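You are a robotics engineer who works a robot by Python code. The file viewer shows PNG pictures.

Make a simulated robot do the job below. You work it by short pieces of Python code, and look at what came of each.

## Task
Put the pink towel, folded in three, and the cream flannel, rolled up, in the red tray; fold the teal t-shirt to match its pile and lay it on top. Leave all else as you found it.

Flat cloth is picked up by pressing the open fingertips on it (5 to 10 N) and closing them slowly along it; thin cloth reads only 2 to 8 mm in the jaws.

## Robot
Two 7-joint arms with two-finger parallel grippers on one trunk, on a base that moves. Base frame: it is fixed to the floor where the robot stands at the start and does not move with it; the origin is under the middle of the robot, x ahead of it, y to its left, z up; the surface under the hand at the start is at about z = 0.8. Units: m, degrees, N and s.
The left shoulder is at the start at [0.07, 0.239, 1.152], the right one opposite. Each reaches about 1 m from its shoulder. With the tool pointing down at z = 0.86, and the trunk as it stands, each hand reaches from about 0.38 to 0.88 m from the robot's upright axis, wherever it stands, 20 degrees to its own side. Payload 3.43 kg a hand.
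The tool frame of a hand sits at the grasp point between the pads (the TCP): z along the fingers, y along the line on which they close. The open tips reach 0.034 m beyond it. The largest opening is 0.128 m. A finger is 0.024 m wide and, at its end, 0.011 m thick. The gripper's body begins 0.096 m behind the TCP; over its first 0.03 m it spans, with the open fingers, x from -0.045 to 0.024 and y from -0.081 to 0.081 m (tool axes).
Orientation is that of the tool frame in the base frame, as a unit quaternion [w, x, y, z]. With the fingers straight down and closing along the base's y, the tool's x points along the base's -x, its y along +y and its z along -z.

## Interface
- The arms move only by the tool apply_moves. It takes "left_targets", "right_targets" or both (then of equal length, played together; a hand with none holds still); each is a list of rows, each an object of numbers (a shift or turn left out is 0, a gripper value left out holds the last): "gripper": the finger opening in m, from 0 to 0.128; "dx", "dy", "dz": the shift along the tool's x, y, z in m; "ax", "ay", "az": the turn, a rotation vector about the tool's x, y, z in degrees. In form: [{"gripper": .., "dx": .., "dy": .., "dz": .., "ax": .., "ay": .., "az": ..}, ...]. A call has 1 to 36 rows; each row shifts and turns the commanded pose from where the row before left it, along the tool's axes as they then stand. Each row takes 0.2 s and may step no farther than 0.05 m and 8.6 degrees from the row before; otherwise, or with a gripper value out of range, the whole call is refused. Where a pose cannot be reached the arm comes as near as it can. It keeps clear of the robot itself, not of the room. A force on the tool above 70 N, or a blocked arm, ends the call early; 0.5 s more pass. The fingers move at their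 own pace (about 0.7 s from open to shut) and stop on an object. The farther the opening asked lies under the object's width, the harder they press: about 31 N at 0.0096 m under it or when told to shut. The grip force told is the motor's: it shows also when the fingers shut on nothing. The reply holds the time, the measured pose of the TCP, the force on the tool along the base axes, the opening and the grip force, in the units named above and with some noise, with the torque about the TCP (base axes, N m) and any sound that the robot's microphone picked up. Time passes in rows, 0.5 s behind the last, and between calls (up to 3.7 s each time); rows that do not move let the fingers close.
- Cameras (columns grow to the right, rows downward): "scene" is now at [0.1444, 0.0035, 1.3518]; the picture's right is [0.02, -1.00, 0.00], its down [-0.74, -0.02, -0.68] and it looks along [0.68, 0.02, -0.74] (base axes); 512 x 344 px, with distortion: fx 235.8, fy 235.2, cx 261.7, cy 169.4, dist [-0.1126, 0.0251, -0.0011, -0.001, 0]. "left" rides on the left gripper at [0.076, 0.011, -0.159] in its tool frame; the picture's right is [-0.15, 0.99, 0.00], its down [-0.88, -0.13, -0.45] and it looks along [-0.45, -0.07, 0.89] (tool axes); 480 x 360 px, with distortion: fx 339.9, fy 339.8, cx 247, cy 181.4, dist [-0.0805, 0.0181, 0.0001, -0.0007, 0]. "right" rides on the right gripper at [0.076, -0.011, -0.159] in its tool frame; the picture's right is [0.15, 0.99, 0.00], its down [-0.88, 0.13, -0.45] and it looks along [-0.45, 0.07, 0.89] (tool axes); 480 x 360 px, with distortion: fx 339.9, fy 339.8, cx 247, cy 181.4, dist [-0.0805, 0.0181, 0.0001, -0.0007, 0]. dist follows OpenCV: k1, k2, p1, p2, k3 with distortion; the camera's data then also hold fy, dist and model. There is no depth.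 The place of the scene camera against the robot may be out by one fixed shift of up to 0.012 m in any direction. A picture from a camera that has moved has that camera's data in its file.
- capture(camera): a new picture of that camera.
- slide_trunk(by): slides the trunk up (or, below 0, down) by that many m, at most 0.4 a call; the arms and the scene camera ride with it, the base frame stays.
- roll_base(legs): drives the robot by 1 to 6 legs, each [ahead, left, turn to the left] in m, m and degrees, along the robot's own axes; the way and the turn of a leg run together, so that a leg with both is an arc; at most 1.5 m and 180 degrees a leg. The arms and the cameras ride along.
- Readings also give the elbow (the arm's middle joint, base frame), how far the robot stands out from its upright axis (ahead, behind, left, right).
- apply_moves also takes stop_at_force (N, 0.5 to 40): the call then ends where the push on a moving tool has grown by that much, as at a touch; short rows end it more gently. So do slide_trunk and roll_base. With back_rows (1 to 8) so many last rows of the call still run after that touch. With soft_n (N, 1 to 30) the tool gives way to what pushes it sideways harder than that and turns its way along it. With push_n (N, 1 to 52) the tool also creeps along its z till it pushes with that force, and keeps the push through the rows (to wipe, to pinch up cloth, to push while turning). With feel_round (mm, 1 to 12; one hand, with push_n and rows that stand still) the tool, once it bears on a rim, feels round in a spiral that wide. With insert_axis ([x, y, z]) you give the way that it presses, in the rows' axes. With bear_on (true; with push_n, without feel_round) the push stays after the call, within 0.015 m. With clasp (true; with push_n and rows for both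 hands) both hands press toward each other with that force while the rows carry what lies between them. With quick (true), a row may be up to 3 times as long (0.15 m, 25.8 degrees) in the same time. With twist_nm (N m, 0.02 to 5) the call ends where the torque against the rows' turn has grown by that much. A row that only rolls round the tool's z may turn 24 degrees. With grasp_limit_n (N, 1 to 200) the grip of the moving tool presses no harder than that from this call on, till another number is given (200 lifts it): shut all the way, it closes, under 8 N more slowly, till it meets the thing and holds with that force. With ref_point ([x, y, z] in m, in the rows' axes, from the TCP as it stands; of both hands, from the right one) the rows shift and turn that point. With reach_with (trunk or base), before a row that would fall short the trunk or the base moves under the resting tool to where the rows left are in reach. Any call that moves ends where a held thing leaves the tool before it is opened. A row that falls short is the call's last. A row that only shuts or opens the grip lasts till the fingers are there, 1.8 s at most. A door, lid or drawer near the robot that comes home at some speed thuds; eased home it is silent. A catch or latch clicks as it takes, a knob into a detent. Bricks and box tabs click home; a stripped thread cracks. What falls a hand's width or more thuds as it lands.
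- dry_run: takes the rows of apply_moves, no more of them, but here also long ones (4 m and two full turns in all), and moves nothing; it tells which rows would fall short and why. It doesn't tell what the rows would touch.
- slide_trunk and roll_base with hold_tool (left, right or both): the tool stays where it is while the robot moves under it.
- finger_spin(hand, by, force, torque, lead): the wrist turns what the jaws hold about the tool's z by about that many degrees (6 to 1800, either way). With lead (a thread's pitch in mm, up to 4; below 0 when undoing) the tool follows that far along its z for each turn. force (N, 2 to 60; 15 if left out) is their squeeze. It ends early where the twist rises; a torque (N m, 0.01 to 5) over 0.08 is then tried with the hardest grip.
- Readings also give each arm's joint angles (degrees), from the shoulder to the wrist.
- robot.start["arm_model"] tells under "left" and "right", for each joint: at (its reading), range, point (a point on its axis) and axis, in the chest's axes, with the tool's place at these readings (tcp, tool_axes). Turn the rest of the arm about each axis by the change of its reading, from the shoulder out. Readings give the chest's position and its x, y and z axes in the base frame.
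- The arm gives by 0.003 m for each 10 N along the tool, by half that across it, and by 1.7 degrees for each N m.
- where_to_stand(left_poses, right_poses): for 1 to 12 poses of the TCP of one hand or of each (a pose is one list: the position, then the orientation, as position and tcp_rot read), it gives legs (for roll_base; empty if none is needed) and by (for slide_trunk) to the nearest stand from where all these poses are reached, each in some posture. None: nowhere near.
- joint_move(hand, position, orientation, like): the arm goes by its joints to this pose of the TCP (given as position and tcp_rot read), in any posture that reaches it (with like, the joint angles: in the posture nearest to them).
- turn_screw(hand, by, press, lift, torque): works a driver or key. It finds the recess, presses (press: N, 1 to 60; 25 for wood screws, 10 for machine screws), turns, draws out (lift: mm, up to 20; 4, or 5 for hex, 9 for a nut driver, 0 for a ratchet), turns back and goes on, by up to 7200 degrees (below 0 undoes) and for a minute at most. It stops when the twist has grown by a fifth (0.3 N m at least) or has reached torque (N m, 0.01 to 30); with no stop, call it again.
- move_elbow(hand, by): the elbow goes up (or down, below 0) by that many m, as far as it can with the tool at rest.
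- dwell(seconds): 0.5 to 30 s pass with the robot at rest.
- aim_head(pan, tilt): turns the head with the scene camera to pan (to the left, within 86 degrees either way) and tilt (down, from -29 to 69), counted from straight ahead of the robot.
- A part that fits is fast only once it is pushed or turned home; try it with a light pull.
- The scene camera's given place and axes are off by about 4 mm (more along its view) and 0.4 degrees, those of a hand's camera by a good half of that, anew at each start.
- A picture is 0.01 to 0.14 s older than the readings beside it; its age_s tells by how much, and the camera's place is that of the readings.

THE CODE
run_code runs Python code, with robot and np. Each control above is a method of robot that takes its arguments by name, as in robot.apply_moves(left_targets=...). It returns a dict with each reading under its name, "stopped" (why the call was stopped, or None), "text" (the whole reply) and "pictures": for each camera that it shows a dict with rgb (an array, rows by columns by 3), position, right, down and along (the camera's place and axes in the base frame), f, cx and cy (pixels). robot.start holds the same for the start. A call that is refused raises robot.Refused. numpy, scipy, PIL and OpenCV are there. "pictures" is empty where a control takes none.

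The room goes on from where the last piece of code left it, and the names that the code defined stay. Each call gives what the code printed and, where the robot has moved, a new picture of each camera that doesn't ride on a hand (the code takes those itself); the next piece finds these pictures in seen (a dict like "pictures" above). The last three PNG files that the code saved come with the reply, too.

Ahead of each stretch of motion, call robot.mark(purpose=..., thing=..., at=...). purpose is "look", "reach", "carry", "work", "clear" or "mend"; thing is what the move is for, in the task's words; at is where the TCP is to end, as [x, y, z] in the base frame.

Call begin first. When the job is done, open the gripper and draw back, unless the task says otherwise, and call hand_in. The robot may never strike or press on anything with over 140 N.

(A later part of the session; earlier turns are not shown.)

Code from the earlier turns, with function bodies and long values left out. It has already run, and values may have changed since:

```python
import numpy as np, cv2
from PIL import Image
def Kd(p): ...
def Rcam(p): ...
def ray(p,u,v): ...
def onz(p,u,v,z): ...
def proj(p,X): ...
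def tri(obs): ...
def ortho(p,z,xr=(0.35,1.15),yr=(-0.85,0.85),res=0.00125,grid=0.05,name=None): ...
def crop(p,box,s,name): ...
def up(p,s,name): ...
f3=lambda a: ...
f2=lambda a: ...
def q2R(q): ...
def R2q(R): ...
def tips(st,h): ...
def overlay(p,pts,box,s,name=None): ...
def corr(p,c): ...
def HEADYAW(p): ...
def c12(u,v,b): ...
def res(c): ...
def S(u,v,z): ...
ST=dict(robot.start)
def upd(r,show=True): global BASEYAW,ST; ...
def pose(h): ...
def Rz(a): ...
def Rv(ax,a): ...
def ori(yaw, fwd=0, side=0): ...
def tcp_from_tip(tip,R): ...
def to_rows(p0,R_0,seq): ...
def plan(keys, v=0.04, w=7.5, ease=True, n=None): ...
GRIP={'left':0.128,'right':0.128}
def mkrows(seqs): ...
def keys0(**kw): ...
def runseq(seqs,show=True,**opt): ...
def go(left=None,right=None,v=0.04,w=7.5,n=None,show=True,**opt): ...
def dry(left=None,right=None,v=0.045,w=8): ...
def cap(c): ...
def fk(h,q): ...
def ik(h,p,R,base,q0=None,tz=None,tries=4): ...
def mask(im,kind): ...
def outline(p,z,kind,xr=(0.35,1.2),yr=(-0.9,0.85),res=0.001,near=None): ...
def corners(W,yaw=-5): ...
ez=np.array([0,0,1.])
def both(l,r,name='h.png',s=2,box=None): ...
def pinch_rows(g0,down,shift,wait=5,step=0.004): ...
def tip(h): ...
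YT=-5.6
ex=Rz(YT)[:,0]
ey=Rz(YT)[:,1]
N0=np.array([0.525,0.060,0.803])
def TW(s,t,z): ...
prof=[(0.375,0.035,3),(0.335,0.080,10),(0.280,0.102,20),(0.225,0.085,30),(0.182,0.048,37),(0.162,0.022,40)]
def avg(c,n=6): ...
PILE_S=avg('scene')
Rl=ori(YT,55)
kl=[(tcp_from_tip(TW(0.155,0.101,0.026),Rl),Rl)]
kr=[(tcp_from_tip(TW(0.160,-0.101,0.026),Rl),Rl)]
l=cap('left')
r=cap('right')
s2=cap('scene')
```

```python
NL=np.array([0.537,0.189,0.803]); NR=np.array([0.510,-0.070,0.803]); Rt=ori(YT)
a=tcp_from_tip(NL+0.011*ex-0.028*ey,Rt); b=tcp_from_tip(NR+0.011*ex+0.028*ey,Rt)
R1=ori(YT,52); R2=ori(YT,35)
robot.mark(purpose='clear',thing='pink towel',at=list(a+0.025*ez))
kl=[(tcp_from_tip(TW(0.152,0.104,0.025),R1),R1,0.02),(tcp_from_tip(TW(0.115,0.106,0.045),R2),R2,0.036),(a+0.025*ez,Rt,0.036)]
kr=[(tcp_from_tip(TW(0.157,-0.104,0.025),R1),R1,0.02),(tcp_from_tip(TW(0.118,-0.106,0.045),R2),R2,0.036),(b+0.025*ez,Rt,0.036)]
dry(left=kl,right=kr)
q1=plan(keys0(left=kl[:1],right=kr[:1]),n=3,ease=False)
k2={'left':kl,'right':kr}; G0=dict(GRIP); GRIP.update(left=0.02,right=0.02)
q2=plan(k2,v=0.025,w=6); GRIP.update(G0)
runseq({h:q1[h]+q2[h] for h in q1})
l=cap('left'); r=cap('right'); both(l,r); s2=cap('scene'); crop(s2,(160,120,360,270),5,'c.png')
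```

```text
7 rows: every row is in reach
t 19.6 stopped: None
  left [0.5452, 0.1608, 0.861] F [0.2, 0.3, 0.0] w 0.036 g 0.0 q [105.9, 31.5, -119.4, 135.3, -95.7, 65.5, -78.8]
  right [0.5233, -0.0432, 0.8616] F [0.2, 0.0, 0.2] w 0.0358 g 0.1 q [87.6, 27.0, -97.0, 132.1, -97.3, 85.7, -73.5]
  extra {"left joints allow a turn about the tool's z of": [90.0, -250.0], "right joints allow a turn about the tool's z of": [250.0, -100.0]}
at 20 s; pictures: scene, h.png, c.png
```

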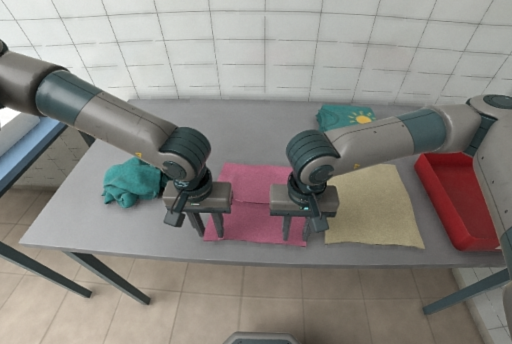

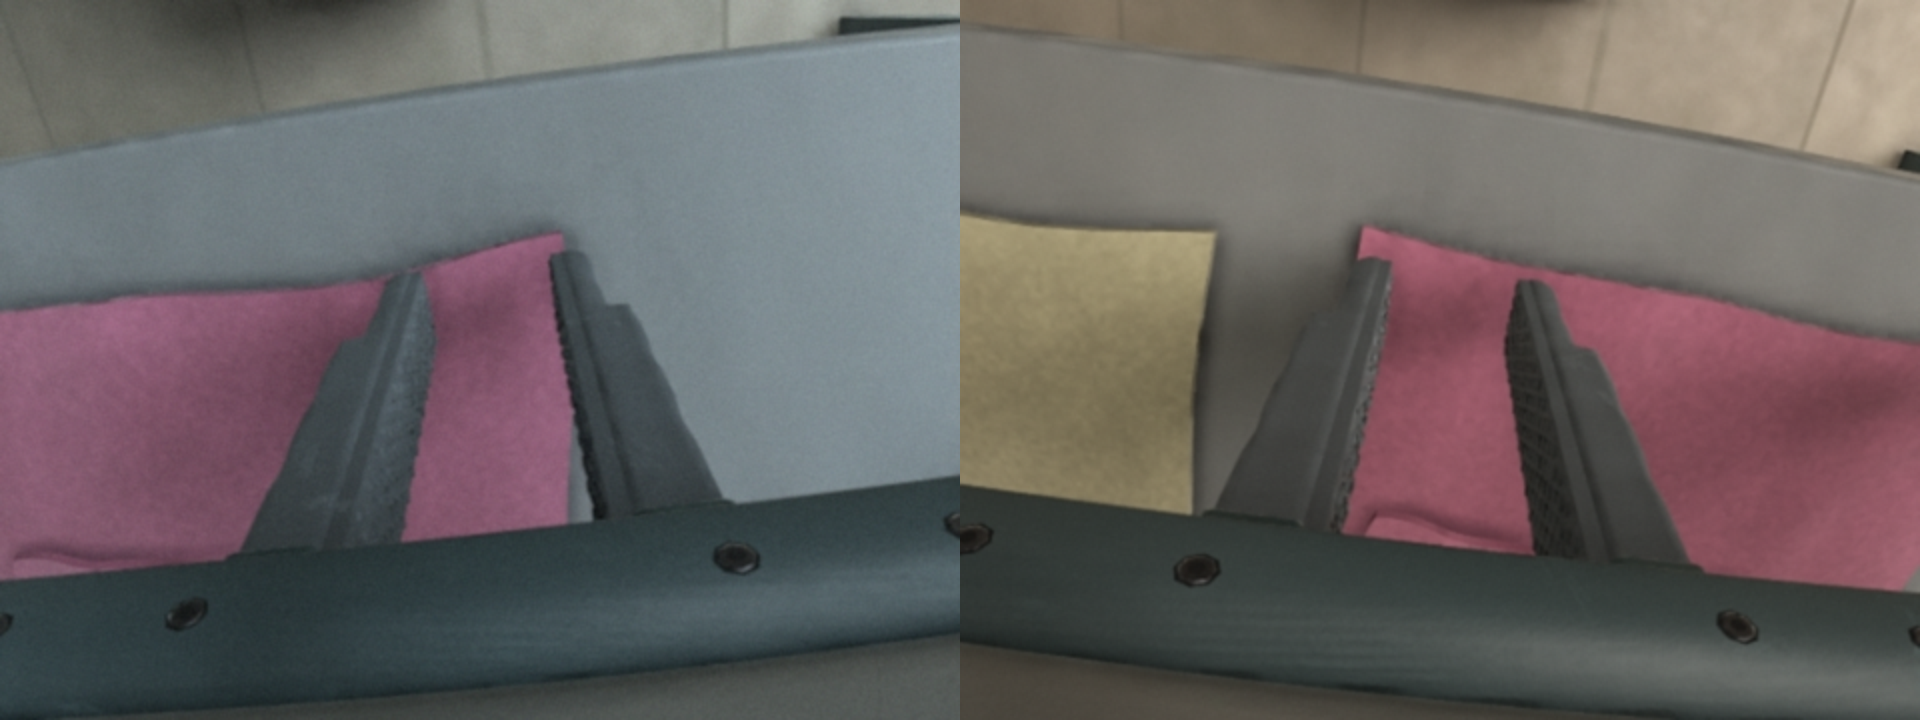

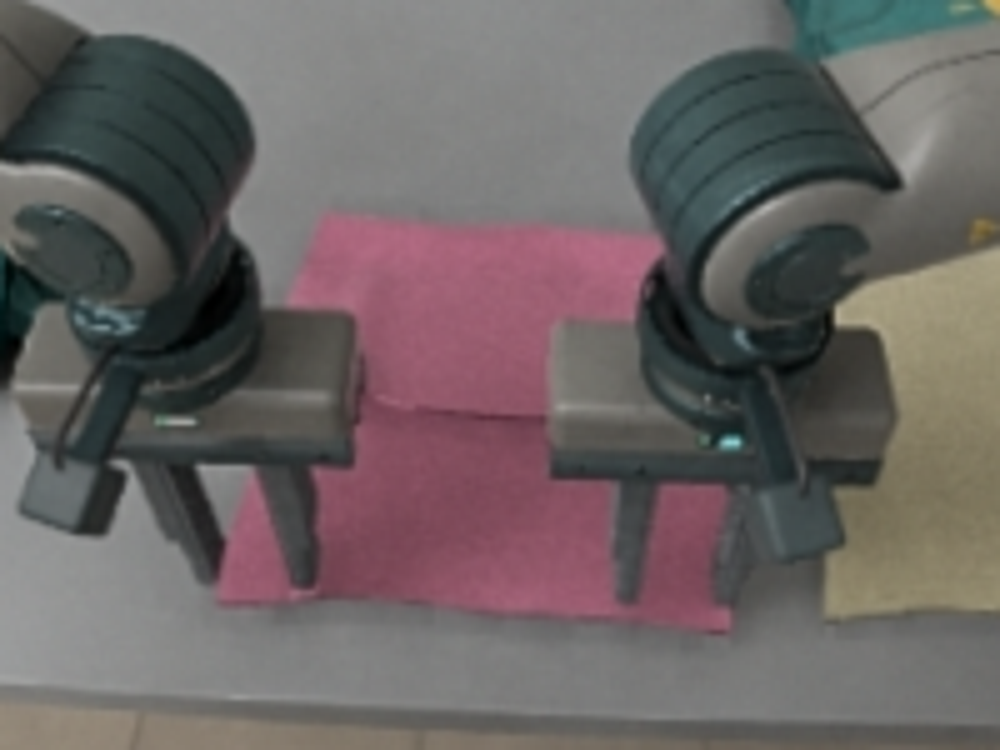

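```python
s2=avg('scene')
xr=(0.48,0.86);yr=(-0.16,0.24)
A=ortho(s2,0.807,xr,yr,0.0006); B=ortho(l,0.804,xr,yr,0.0006); C=ortho(r,0.804,xr,yr,0.0006)
Image.fromarray(np.hstack([A,B,C])).save('o.png')
print(onz(l,f2(563),f2(233),0.804),onz(r,f2(1363-960),f2(226),0.804))
TRAY_S=s2; crop(s2,(400,130,512,270),7,'tray.png')
```

```text
[0.53694203 0.18567811 0.804     ] [ 0.50694167 -0.07346804  0.804     ]
at 20 s; pictures: tray.png
```

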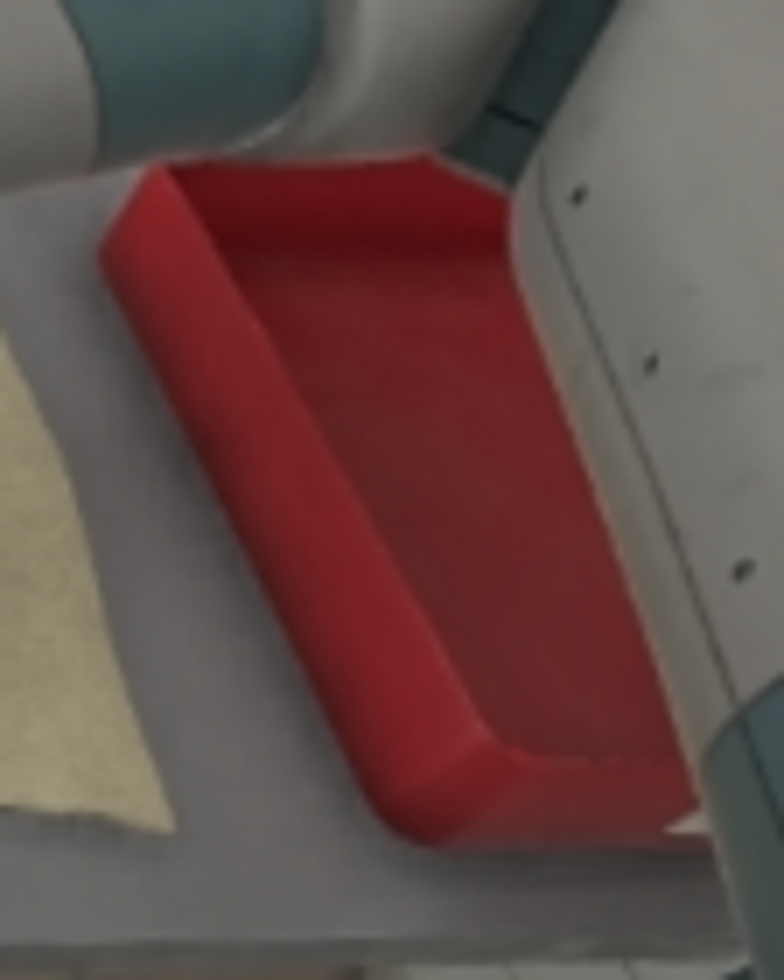

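View /workdir/runs/start0/o.png

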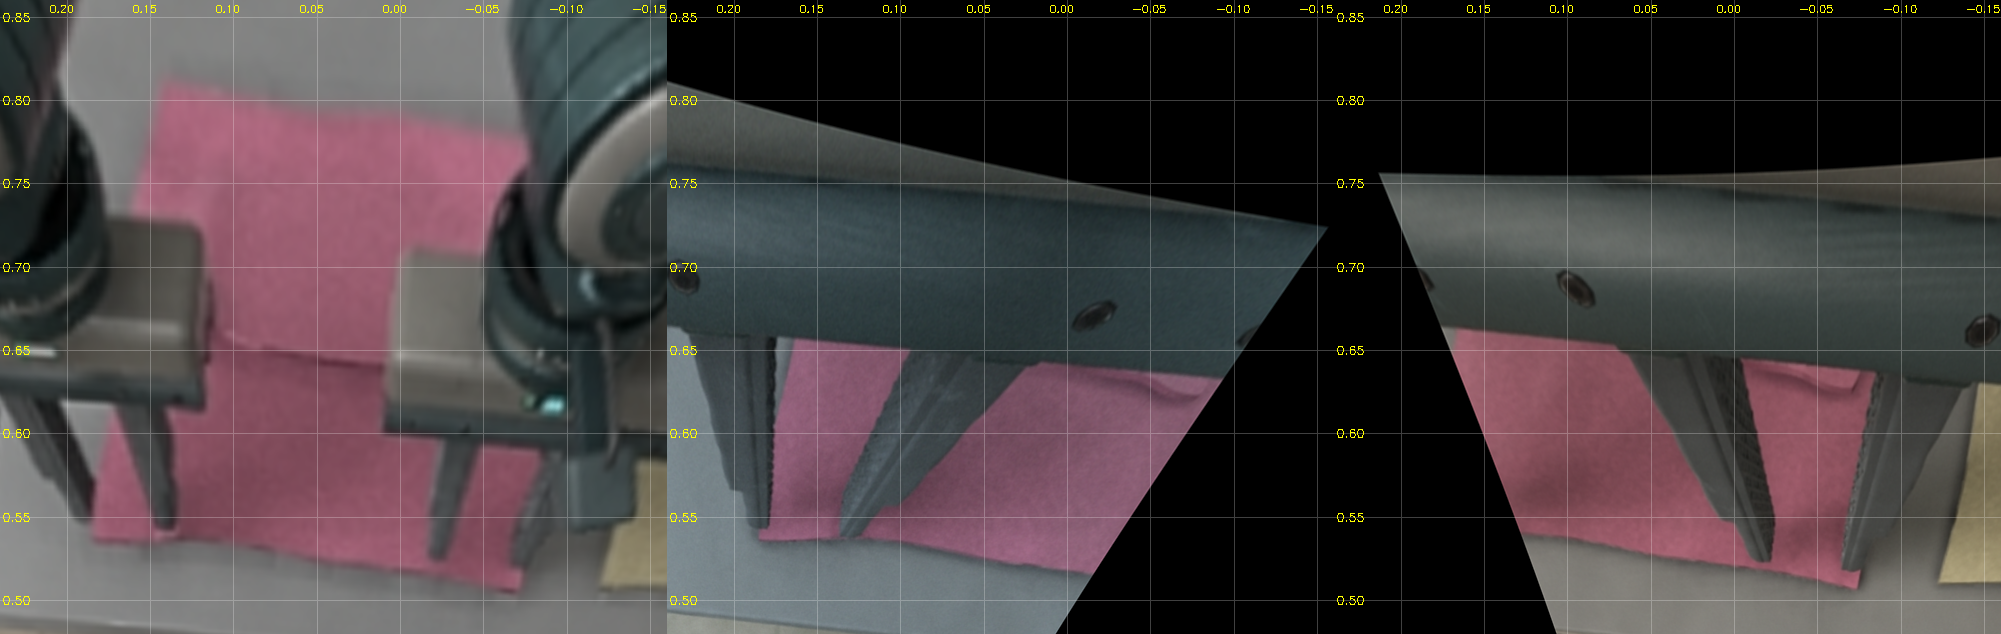

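```python
ZT=0.803
def pinch(tips_,g0,shifts,N=7,wait=5,step=0.004,pre=None,zgap=0.005):
    # tips_: {hand:(tip position, R)}; descend to just above, press, close slowly
    seqs=plan({h:[pose(h)+(None,),(tcp_from_tip(np.array(t)-zgap*R[:,2],R),R,None)] for h,(t,R) in tips_.items()},v=0.012,w=5,ease=False)
    rows=mkrows(seqs)
    for h in tips_:
        rr=rows[h+'_targets']; rr+=[dict(dz=0.0) for _ in range(wait)]
        n=int(round(g0/step))
        for i in range(1,n+1): rr.append(dict(gripper=float(max(0,g0*(1-i/n))),dy=float(shifts[h]/n)))
        rr+=[dict(dz=0.0),dict(dz=0.0)]
        GRIP[h]=0.0
    return upd(robot.apply_moves(**rows,push_n=N))
robot.mark(purpose='reach',thing='pink towel',at=[0.543,0.145,0.837])
pinch({'left':([0.5435,0.158,ZT],Rt),'right':([0.5175,-0.0455,ZT],Rt)},0.036,{'left':-0.011,'right':0.011})
l=cap('left'); r=cap('right'); both(l,r); s2=cap('scene'); crop(s2,(160,120,360,270),5,'c.png')
```

```text
t 23.4 stopped: None
  left [0.5429, 0.1473, 0.8375] F [-0.2, 2.1, 6.2] w 0.0086 g 15.4 q [102.5, 28.4, -119.7, 133.4, -98.2, 65.8, -76.7]
  right [0.519, -0.0351, 0.8376] F [-0.2, -1.8, 7.5] w 0.0 g 23.9 q [84.8, 25.8, -98.5, 131.5, -101.0, 85.1, -72.7]
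  extra {'left_mean force': [-0.13, 2.45, 7.81], 'right_mean force': [-0.34, -1.74, 6.45], "left joints allow a turn about the tool's z of": [100.0, -250.0], "right joints allow a turn about the tool's z of": [250.0, -100.0]}
at 23 s; pictures: scene, h.png, c.png
```

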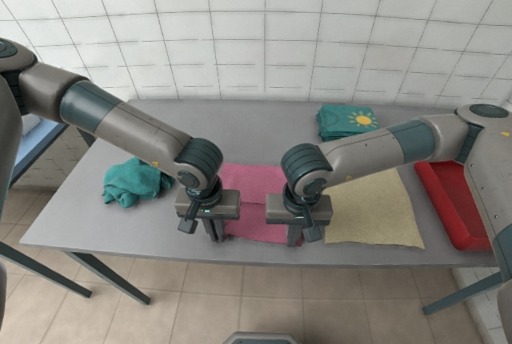

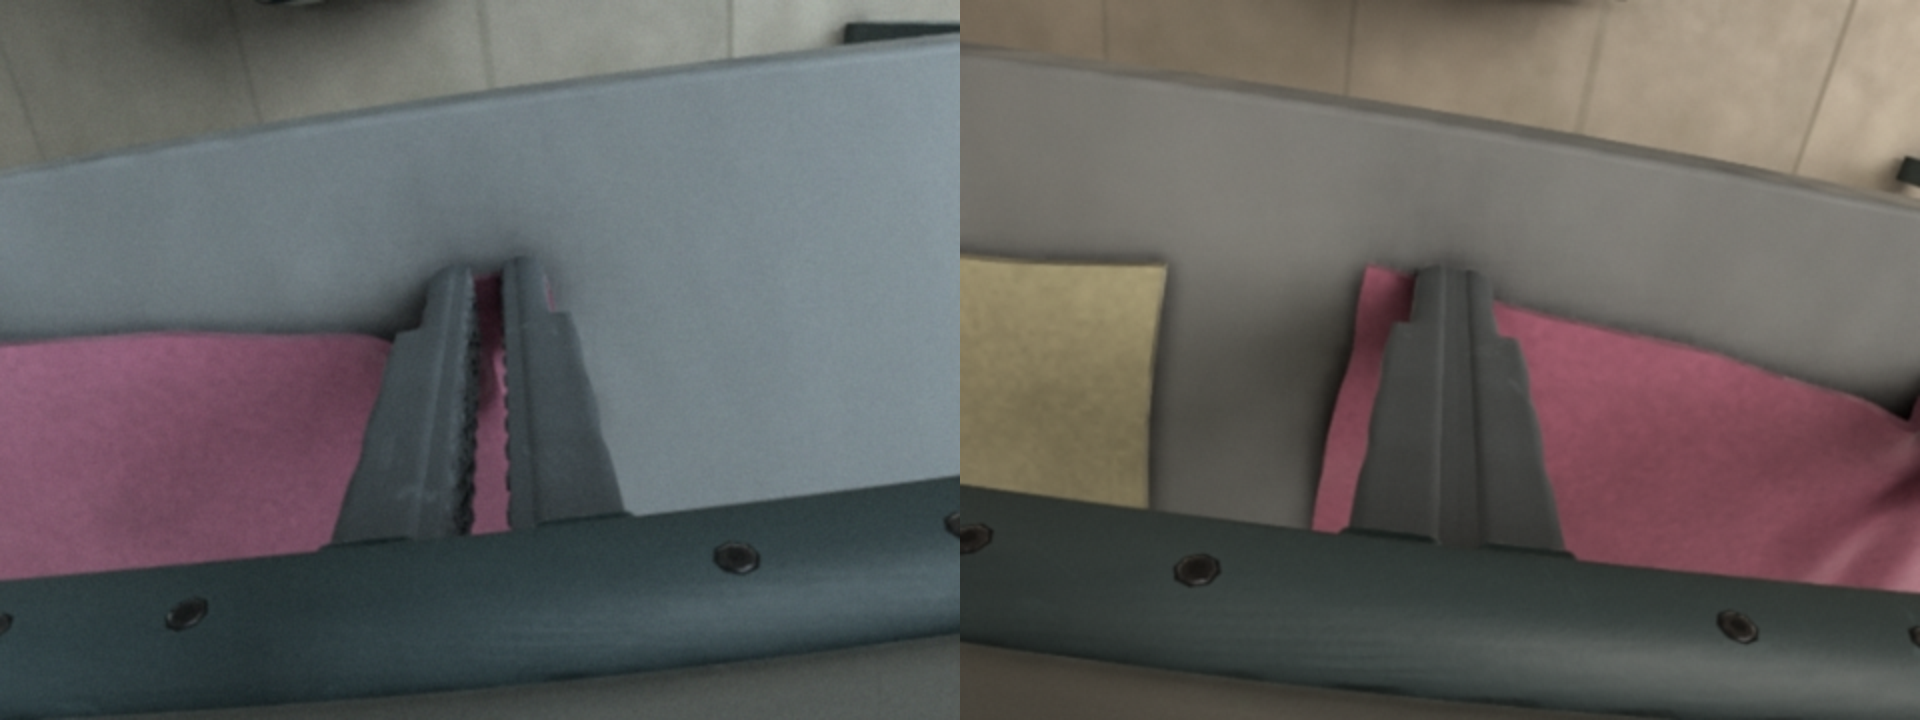

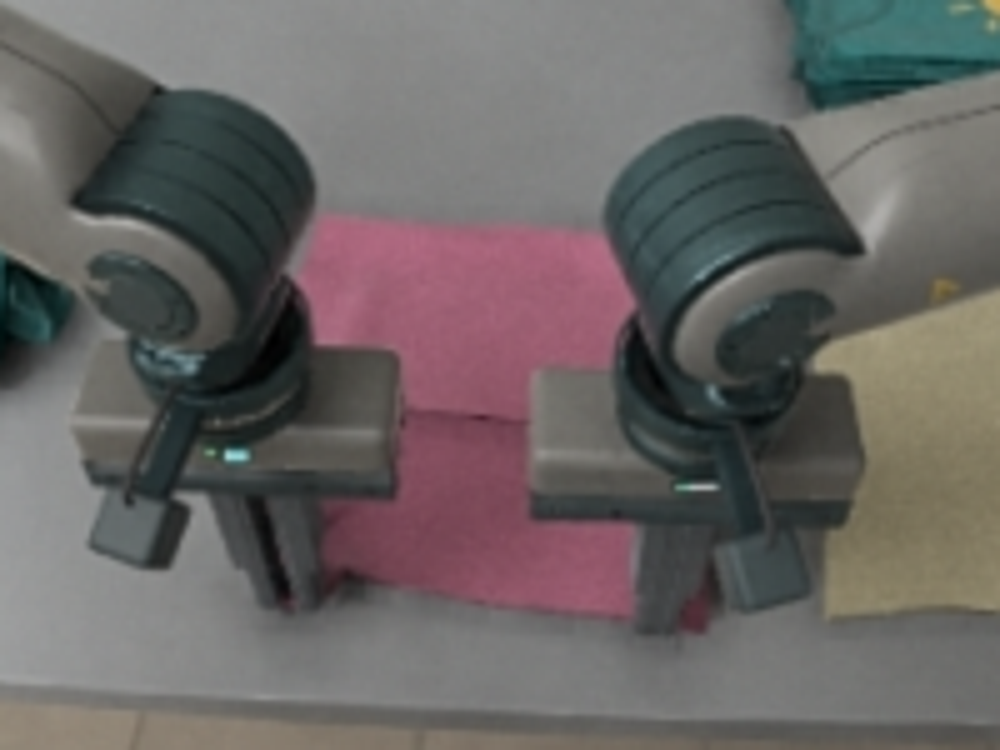

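```python
cR=onz(r,f2(1367-960),f2(266),0.804); print(cR, onz(r,f2(1550-960),f2(316),0.804))
t=cR+0.014*ex+0.034*ey; t[2]=ZT
robot.mark(purpose='mend',thing='pink towel',at=list(t+0.034*ez))
p,_=pose('right')
go(right=[(p+0.010*ez,Rt,0.0),(tcp_from_tip(t+0.010*ez,Rt),Rt,0.044)],n=4,show=False)
pinch({'right':(t,Rt)},0.044,{'right':0.008},N=9)
l=cap('left'); r=cap('right'); both(l,r); s2=cap('scene'); crop(s2,(160,120,360,270),5,'c.png')
```

```text
[ 0.50820569 -0.06132239  0.804     ] [ 0.52166767 -0.00509213  0.804     ]
t 29.9 stopped: None
  left [0.5429, 0.1467, 0.8376] F [-0.4, 1.0, 5.6] w 0.0086 g 15.7 q [102.5, 28.4, -119.6, 133.4, -98.1, 65.7, -76.8]
  right [0.5268, -0.0217, 0.8375] F [-0.2, -1.1, 8.2] w 0.0044 g 30.9 q [84.6, 23.9, -98.0, 129.5, -100.8, 85.3, -72.9]
  extra {'left_mean force': [-0.33, 1.16, 5.92], 'right_mean force': [-0.2, -1.65, 8.48], "right joints allow a turn about the tool's z of": [250.0, -100.0]}
at 30 s; pictures: scene, h.png, c.png
```

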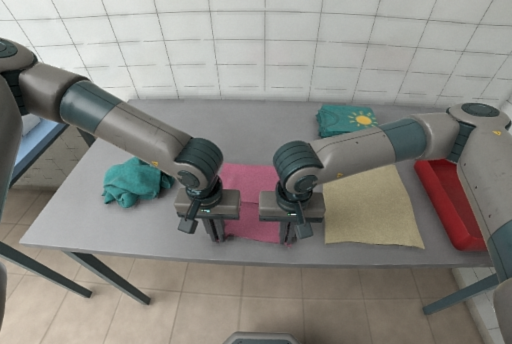

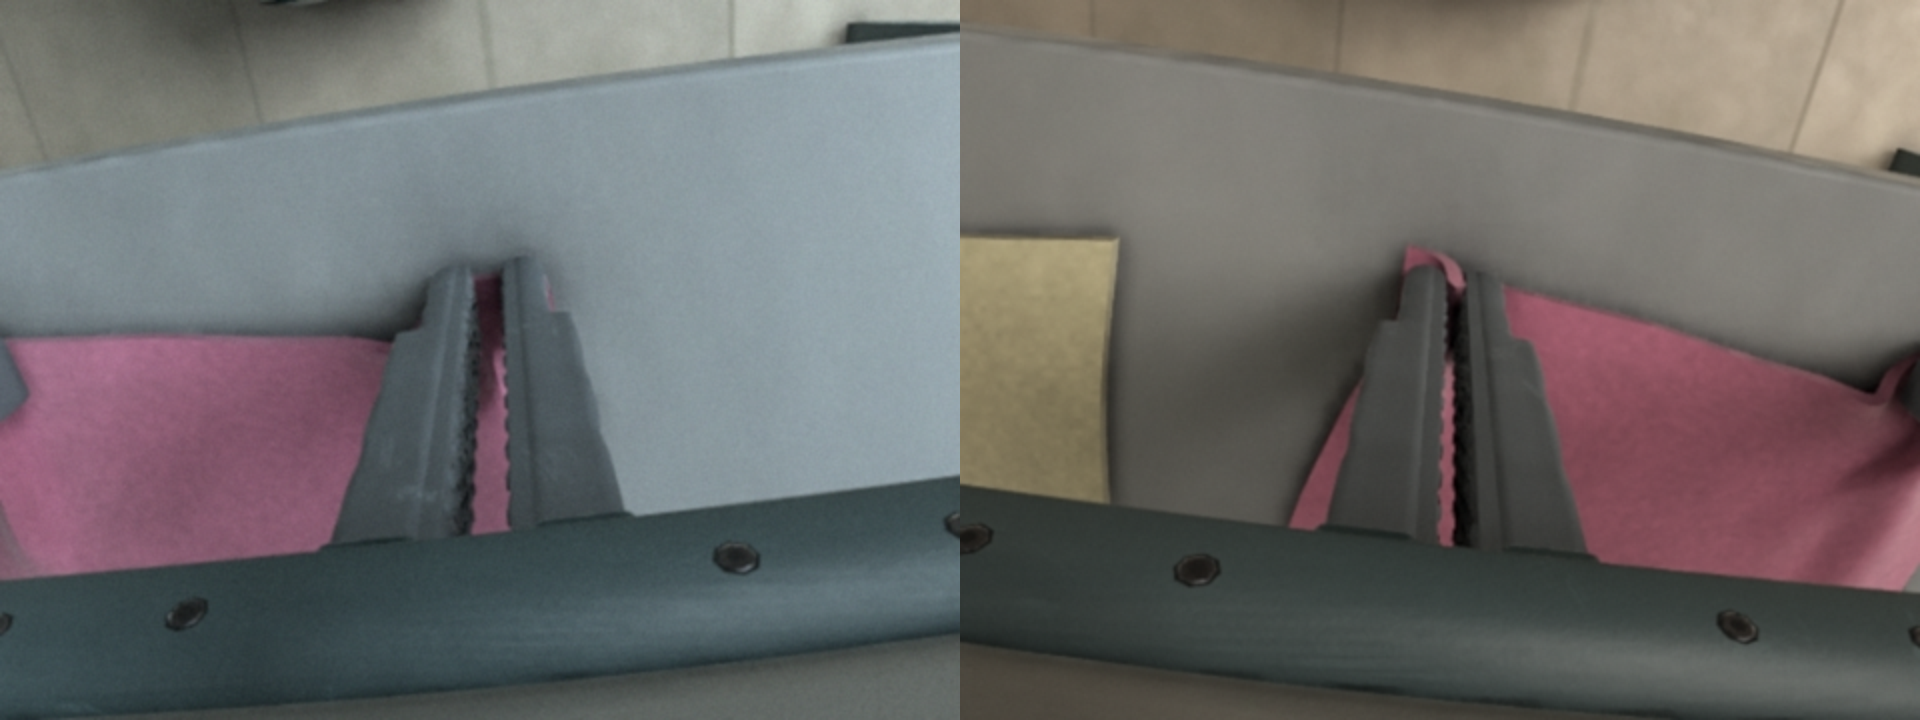

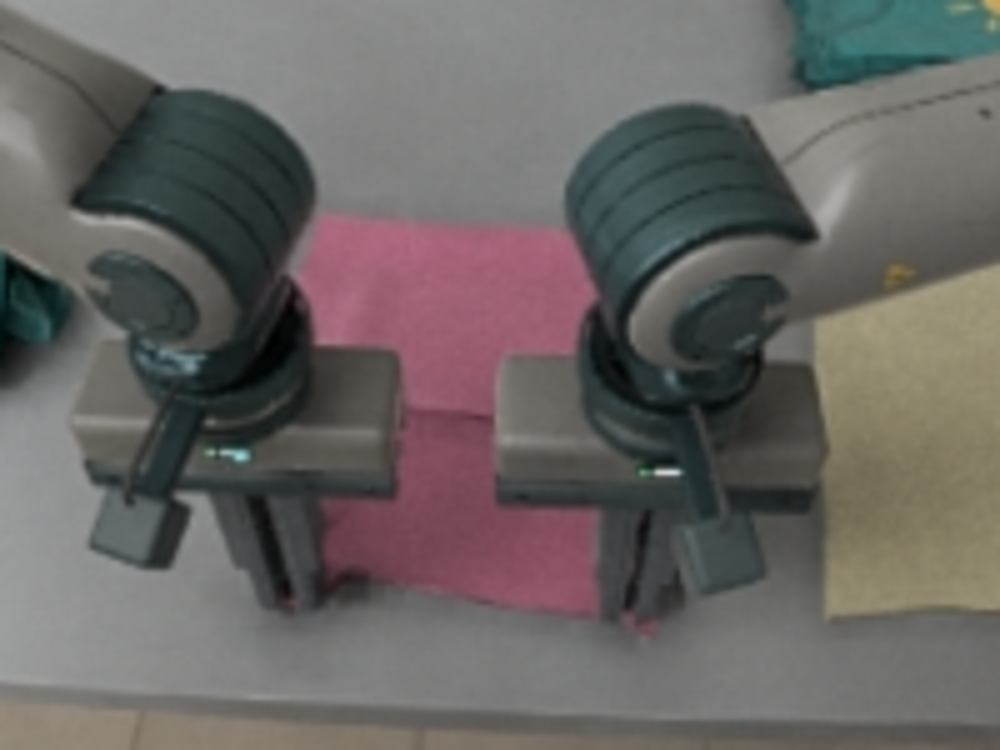

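```python
YT=-8.0; ex=Rz(YT)[:,0]; ey=Rz(YT)[:,1]; N0=np.array([0.522,0.0565,0.803])
for h in('left','right'): print((tip(h)-N0)@ex,(tip(h)-N0)@ey)
def foldkeys(fe):
    prof=[(0.025,0.035,0,0.0),(0.065,0.080,0.15,0.4),(0.125,0.102,0.4,0.8),(0.185,0.085,0.65,1),(0.228,0.05,0.9,1),(0.246,0.027,1,1)]
    kl=[(tcp_from_tip(TW(s_,0.093+0.007*k,z),ori(YT,f*fe)),ori(YT,f*fe)) for s_,z,f,k in prof]
    kr=[(tcp_from_tip(TW(s_-0.004*k,-0.078-0.016*k,z),ori(YT,f*fe)),ori(YT,f*fe)) for s_,z,f,k in prof]
    return kl,kr
for fe in(-28,-34,-40):
    kl,kr=foldkeys(fe); print(fe); dry(left=kl,right=kr)
```

```text
0.007982902431846123 0.09248927010104865
0.01582758251760594 -0.0766172607331003
-28
8 rows: every row is in reach
-34
8 rows: every row is in reach
-40
8 rows: left hand would fall short: row 8 (row 8: joint 6 at its end (1 is at the shoulder); short by 0.007 m and 1.0 degrees; no clear posture reaches the last pose from here; it does with the base 0.1 m ahead and 0.0 to the left; it does with the tool turned by [13.0, -23.0, -14.0] degrees about the base axes; with reach_with the robot looks for a place from which the rows are in reach)
at 30 s; pictures: scene
```

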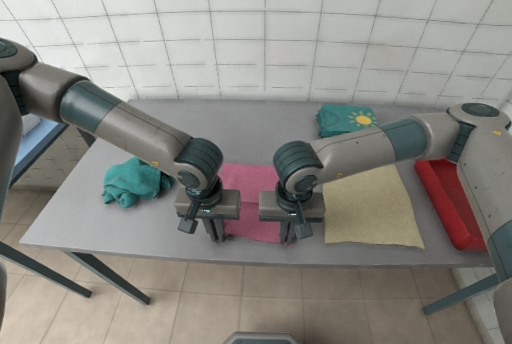

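```python
kl,kr=foldkeys(-35)
robot.mark(purpose='work',thing='pink towel',at=list(kl[-1][0]))
go(left=kl,right=kr,v=0.022,w=5)
l=cap('left'); r=cap('right'); both(l,r); s2=avg('scene',3); ortho(s2,0.812,(0.55,0.9),(-0.18,0.24),0.0005,name='o.png');
```

```text
t 33.9 stopped: None
  left [0.7992, 0.1163, 0.8566] F [-0.2, -3.5, 0.9] w 0.0026 g 31.1 q [88.1, 3.2, -112.5, 33.6, -56.7, 107.4, -154.4]
  right [0.7681, -0.071, 0.8551] F [2.7, 1.7, 1.3] w 0.0044 g 31.3 q [82.8, 6.1, -92.2, 40.7, -70.4, 109.8, -139.7]
  extra {"left joints allow a turn about the tool's z of": [10.0, -330.0], "right joints allow a turn about the tool's z of": [320.0, -30.0]}
at 34 s; pictures: scene, h.png, o.png
```

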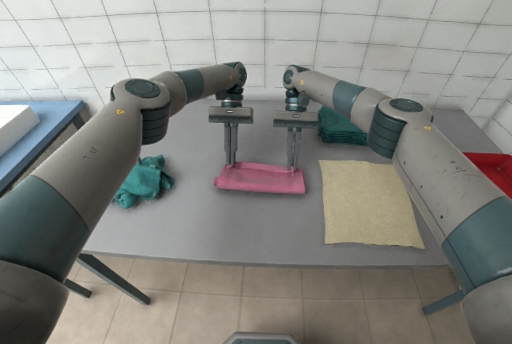

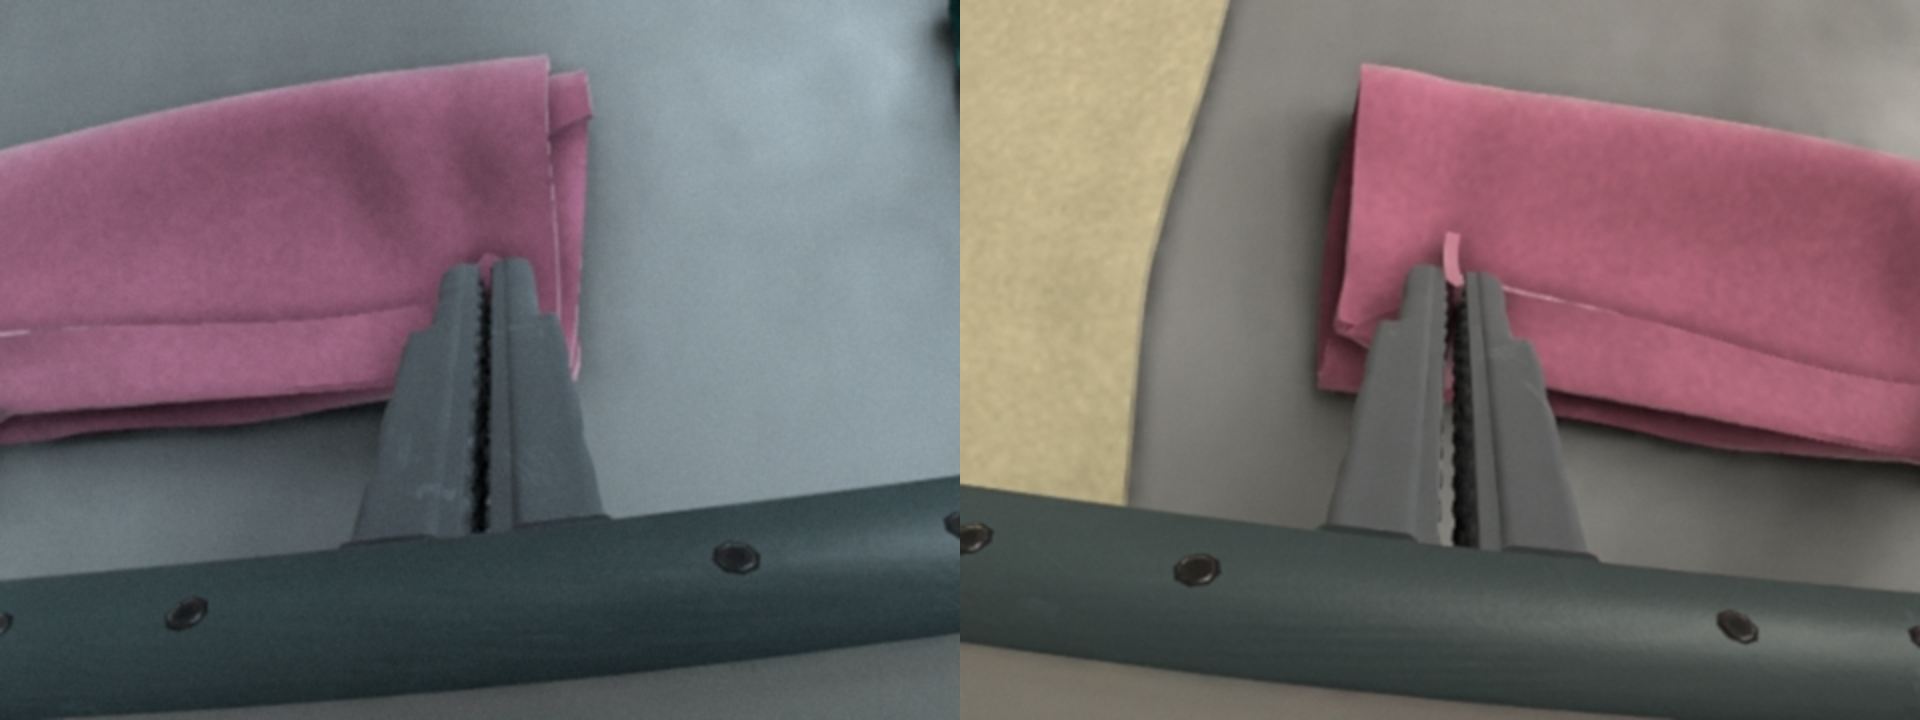

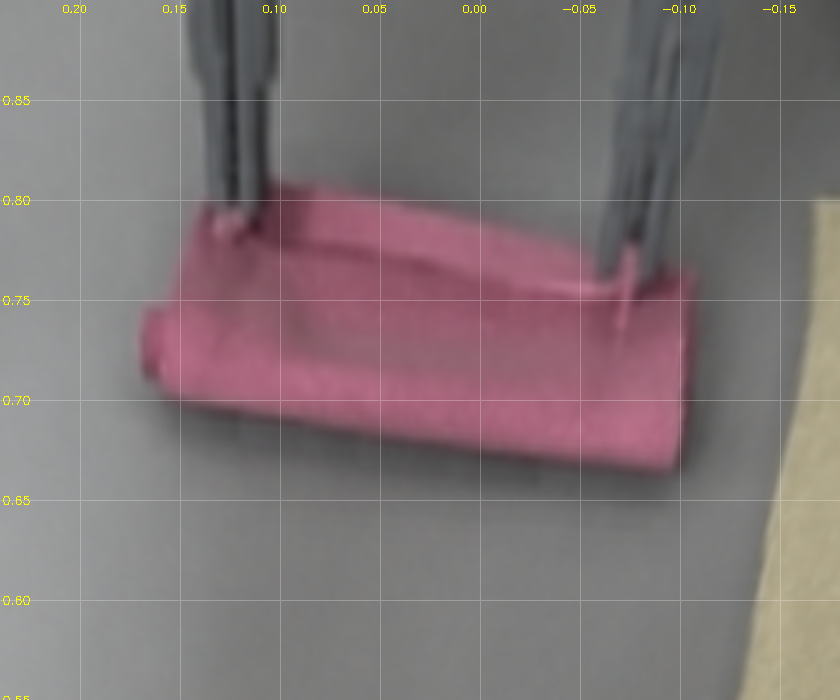

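```python
def kk(prof,tl=0.100,tr=-0.094,dr=-0.004):
    kl=[(tcp_from_tip(TW(s_,tl,z),ori(YT,f)),ori(YT,f)) for s_,z,f in prof]
    kr=[(tcp_from_tip(TW(s_+dr,tr,z),ori(YT,f)),ori(YT,f)) for s_,z,f in prof]
    return kl,kr
kl,kr=kk([(0.205,0.075,-35),(0.15,0.098,-35),(0.098,0.090,-35)])
dry(left=kl,right=kr)
robot.mark(purpose='mend',thing='pink towel',at=list(kl[-1][0]))
go(left=kl,right=kr,v=0.025,w=5)
l=cap('left'); r=cap('right'); both(l,r); s2=avg('scene',3); crop(s2,(160,100,360,250),5,'c.png')
```

```text
4 rows: every row is in reach
t 36.1 stopped: None
  left [0.6523, 0.1391, 0.9206] F [-0.3, -4.8, -1.1] w 0.0028 g 31.1 q [99.4, 23.5, -110.3, 88.0, -51.3, 93.3, -124.8]
  right [0.6218, -0.0515, 0.9199] F [3.8, 2.8, 0.0] w 0.0044 g 31.2 q [90.7, 22.6, -96.5, 89.2, -56.7, 96.5, -110.3]
  extra {"left joints allow a turn about the tool's z of": [50.0, -320.0], "right joints allow a turn about the tool's z of": [310.0, -70.0]}
at 36 s; pictures: scene, h.png, c.png
```

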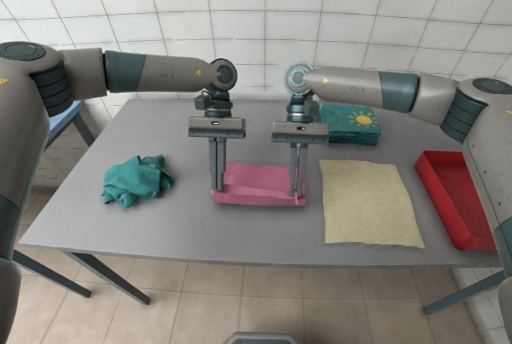

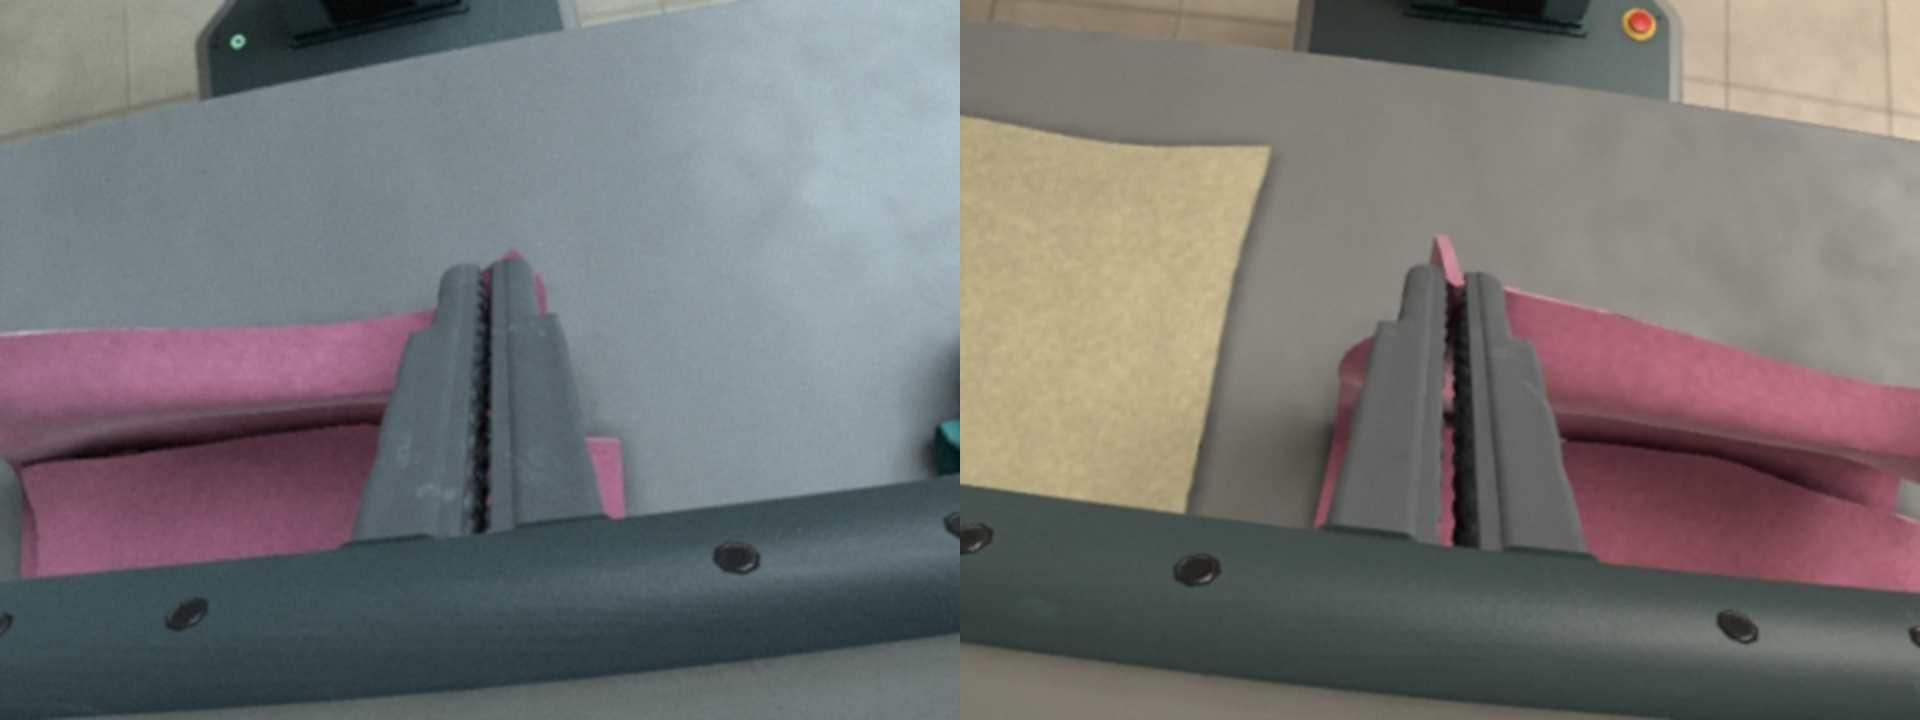

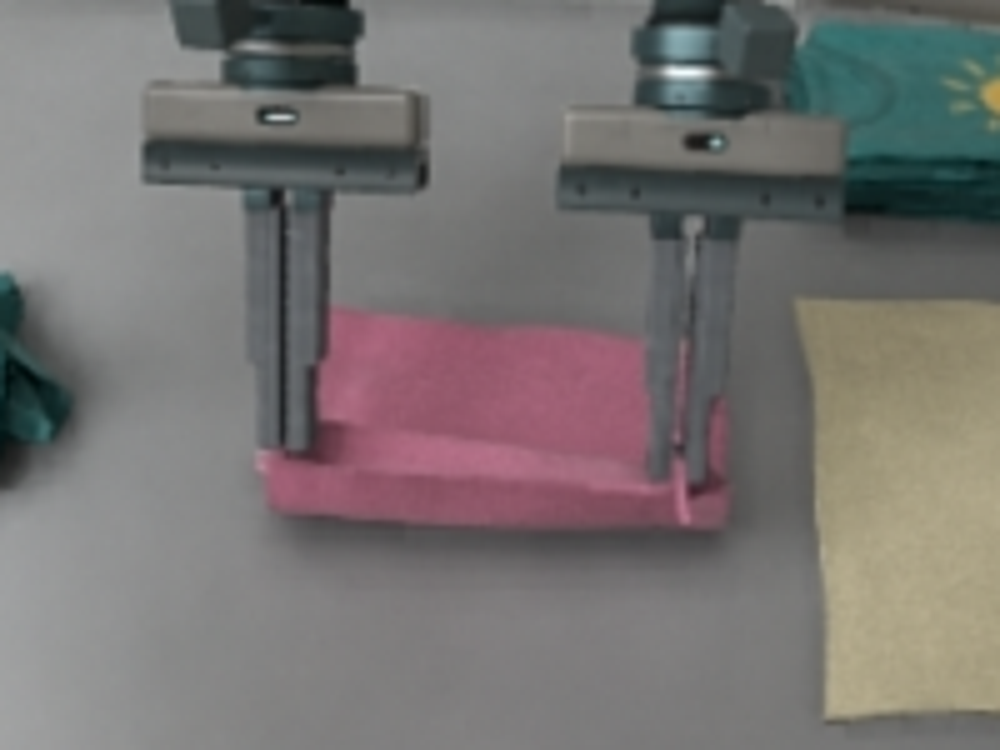

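```python
def ST_(p): return np.round([(p-N0)@ex,(p-N0)@ey],3)
for cam,uv in[(l,(30,465)),(l,(200,445)),(l,(370,425)),(l,(620,440)),(r,(1565-960,440)),(r,(1750-960,465)),(r,(1900-960,515))]:
    print(ST_(onz(cam,f2(uv[0]),f2(uv[1]),0.81)))
for uv in[(270,513),(500,527),(725,528)]: print('foot',ST_(onz(s2,160+(uv[0]+.5)/5-.5,100+(uv[1]+.5)/5-.5,0.81)))
for uv in[(335,310),(500,327),(640,342)]: print('far',ST_(onz(s2,160+(uv[0]+.5)/5-.5,100+(uv[1]+.5)/5-.5,0.812)))
bx,by,bh=ST['robot x, y, heading']
for d in(0,0.07,0.10):
  for f in(-45,-55,-60):
    kl,kr=kk([(0.21,0.028,f)])
    b=(bx+d*np.cos(np.radians(bh)),by+d*np.sin(np.radians(bh)),bh)
    print(d,f,ik('left',*kl[0],b,tries=1),ik('right',*kr[0],b,tries=1))
```

```text
[ 0.125 -0.126]
[ 0.125 -0.042]
[0.125 0.036]
[0.144 0.14 ]
[ 0.127 -0.035]
[0.128 0.049]
[0.142 0.123]
foot [0.112 0.125]
foot [ 0.113 -0.005]
foot [ 0.122 -0.13 ]
far [0.272 0.116]
far [0.265 0.008]
far [ 0.259 -0.082]
0 -45 (np.float64(0.2), array([  90.,   -4., -144.,   27.,  -26.,  112., -163.])) (np.float64(0.0), array([  86.,    3., -111.,   36.,  -50.,  112., -144.]))
0 -55 (np.float64(27.4), array([  90.,   -2., -144.,   29.,  -24.,  112., -162.])) (np.float64(18.4), array([  89.,   -3., -144.,   29.,  -18.,  112., -155.]))
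0 -60 (np.float64(40.8), array([  90.,   -2., -144.,   30.,  -23.,  112., -162.])) (np.float64(31.2), array([  89.,   -3., -144.,   29.,  -17.,  112., -155.]))
0.07 -45 (np.float64(0.0), array([  89.,   14., -112.,   61.,  -50.,  105., -138.])) (np.float64(0.0), array([  83.,   16.,  -98.,   65.,  -56.,  106., -125.]))
0.07 -55 (np.float64(0.0), array([  89.,    6., -125.,   47.,  -37.,  112., -149.])) (np.float64(0.0), array([  83.,   10., -106.,   52.,  -46.,  112., -133.]))
0.07 -60 (np.float64(6.4), array([  91.,    0., -144.,   43.,  -21.,  112., -157.])) (np.float64(0.0), array([  88.,    4., -129.,   45.,  -27.,  112., -144.]))
0.1 -45 (np.float64(0.0), array([  90.,   17., -112.,   71.,  -49.,  101., -134.])) (np.float64(0.0), array([  83.,   19.,  -98.,   74.,  -55.,  102., -121.]))
0.1 -55 (np.float64(0.0), array([  86.,   13., -112.,   59.,  -45.,  111., -138.])) (np.float64(0.0), array([  80.,   15.,  -98.,   63.,  -50.,  111., -125.]))
0.1 -60 (np.float64(0.0), array([  88.,    7., -126.,   52.,  -34.,  112., -146.])) (np.float64(0.0), array([  81.,   12., -106.,   57.,  -43.,  112., -130.]))
at 36 s; pictures: none, as the robot has not moved
```

```python
robot.mark(purpose='work',thing='pink towel',at=[0.75,0.125,0.85])
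upd(robot.roll_base(legs=[[0.09,-0.01,0]],hold_tool='both'))
kl,kr=kk([(0.135,0.085,-42),(0.172,0.058,-51),(0.192,0.030,-56)],tl=0.101,tr=-0.094)
d=dry(left=kl,right=kr)
if 'every row' in d['text']:
    go(left=kl,right=kr,v=0.022,w=5)
l=cap('left'); r=cap('right'); both(l,r); s2=avg('scene',3); ortho(s2,0.812,(0.55,0.9),(-0.18,0.24),0.0005,name='o.png');
```

```text
t 39.0 stopped: None
  left [0.651, 0.1398, 0.9202] F [-0.9, -4.9, -0.5] w 0.0028 g 30.6 q [101.8, 29.6, -111.8, 107.7, -51.7, 84.7, -114.6]
  right [0.6204, -0.0512, 0.9195] F [3.6, 2.6, 0.1] w 0.0044 g 30.6 q [91.0, 25.8, -97.0, 107.3, -56.3, 87.8, -98.1]
3 rows: every row is in reach
t 40.6 stopped: stopped in row 6 (left hand): the held thing left the tool; the commanded pose is now the measured one
  left [0.7288, 0.1295, 0.8864] F [1.0, -0.3, -1.2] w 0.0 g 24.6 q [92.5, 20.0, -112.8, 77.3, -44.2, 102.0, -130.9]
  right [0.6974, -0.0631, 0.8857] F [3.8, -2.5, 0.3] w 0.0042 g 31.1 q [83.7, 19.2, -97.0, 78.8, -49.5, 103.1, -115.2]
  extra {"left joints allow a turn about the tool's z of": [50.0, -320.0], "right joints allow a turn about the tool's z of": [310.0, -60.0], 'stopped in row 6 (left hand)': 'the held thing left the tool; the commanded pose is now the measured one'}
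at 41 s; pictures: scene, h.png, o.png
```

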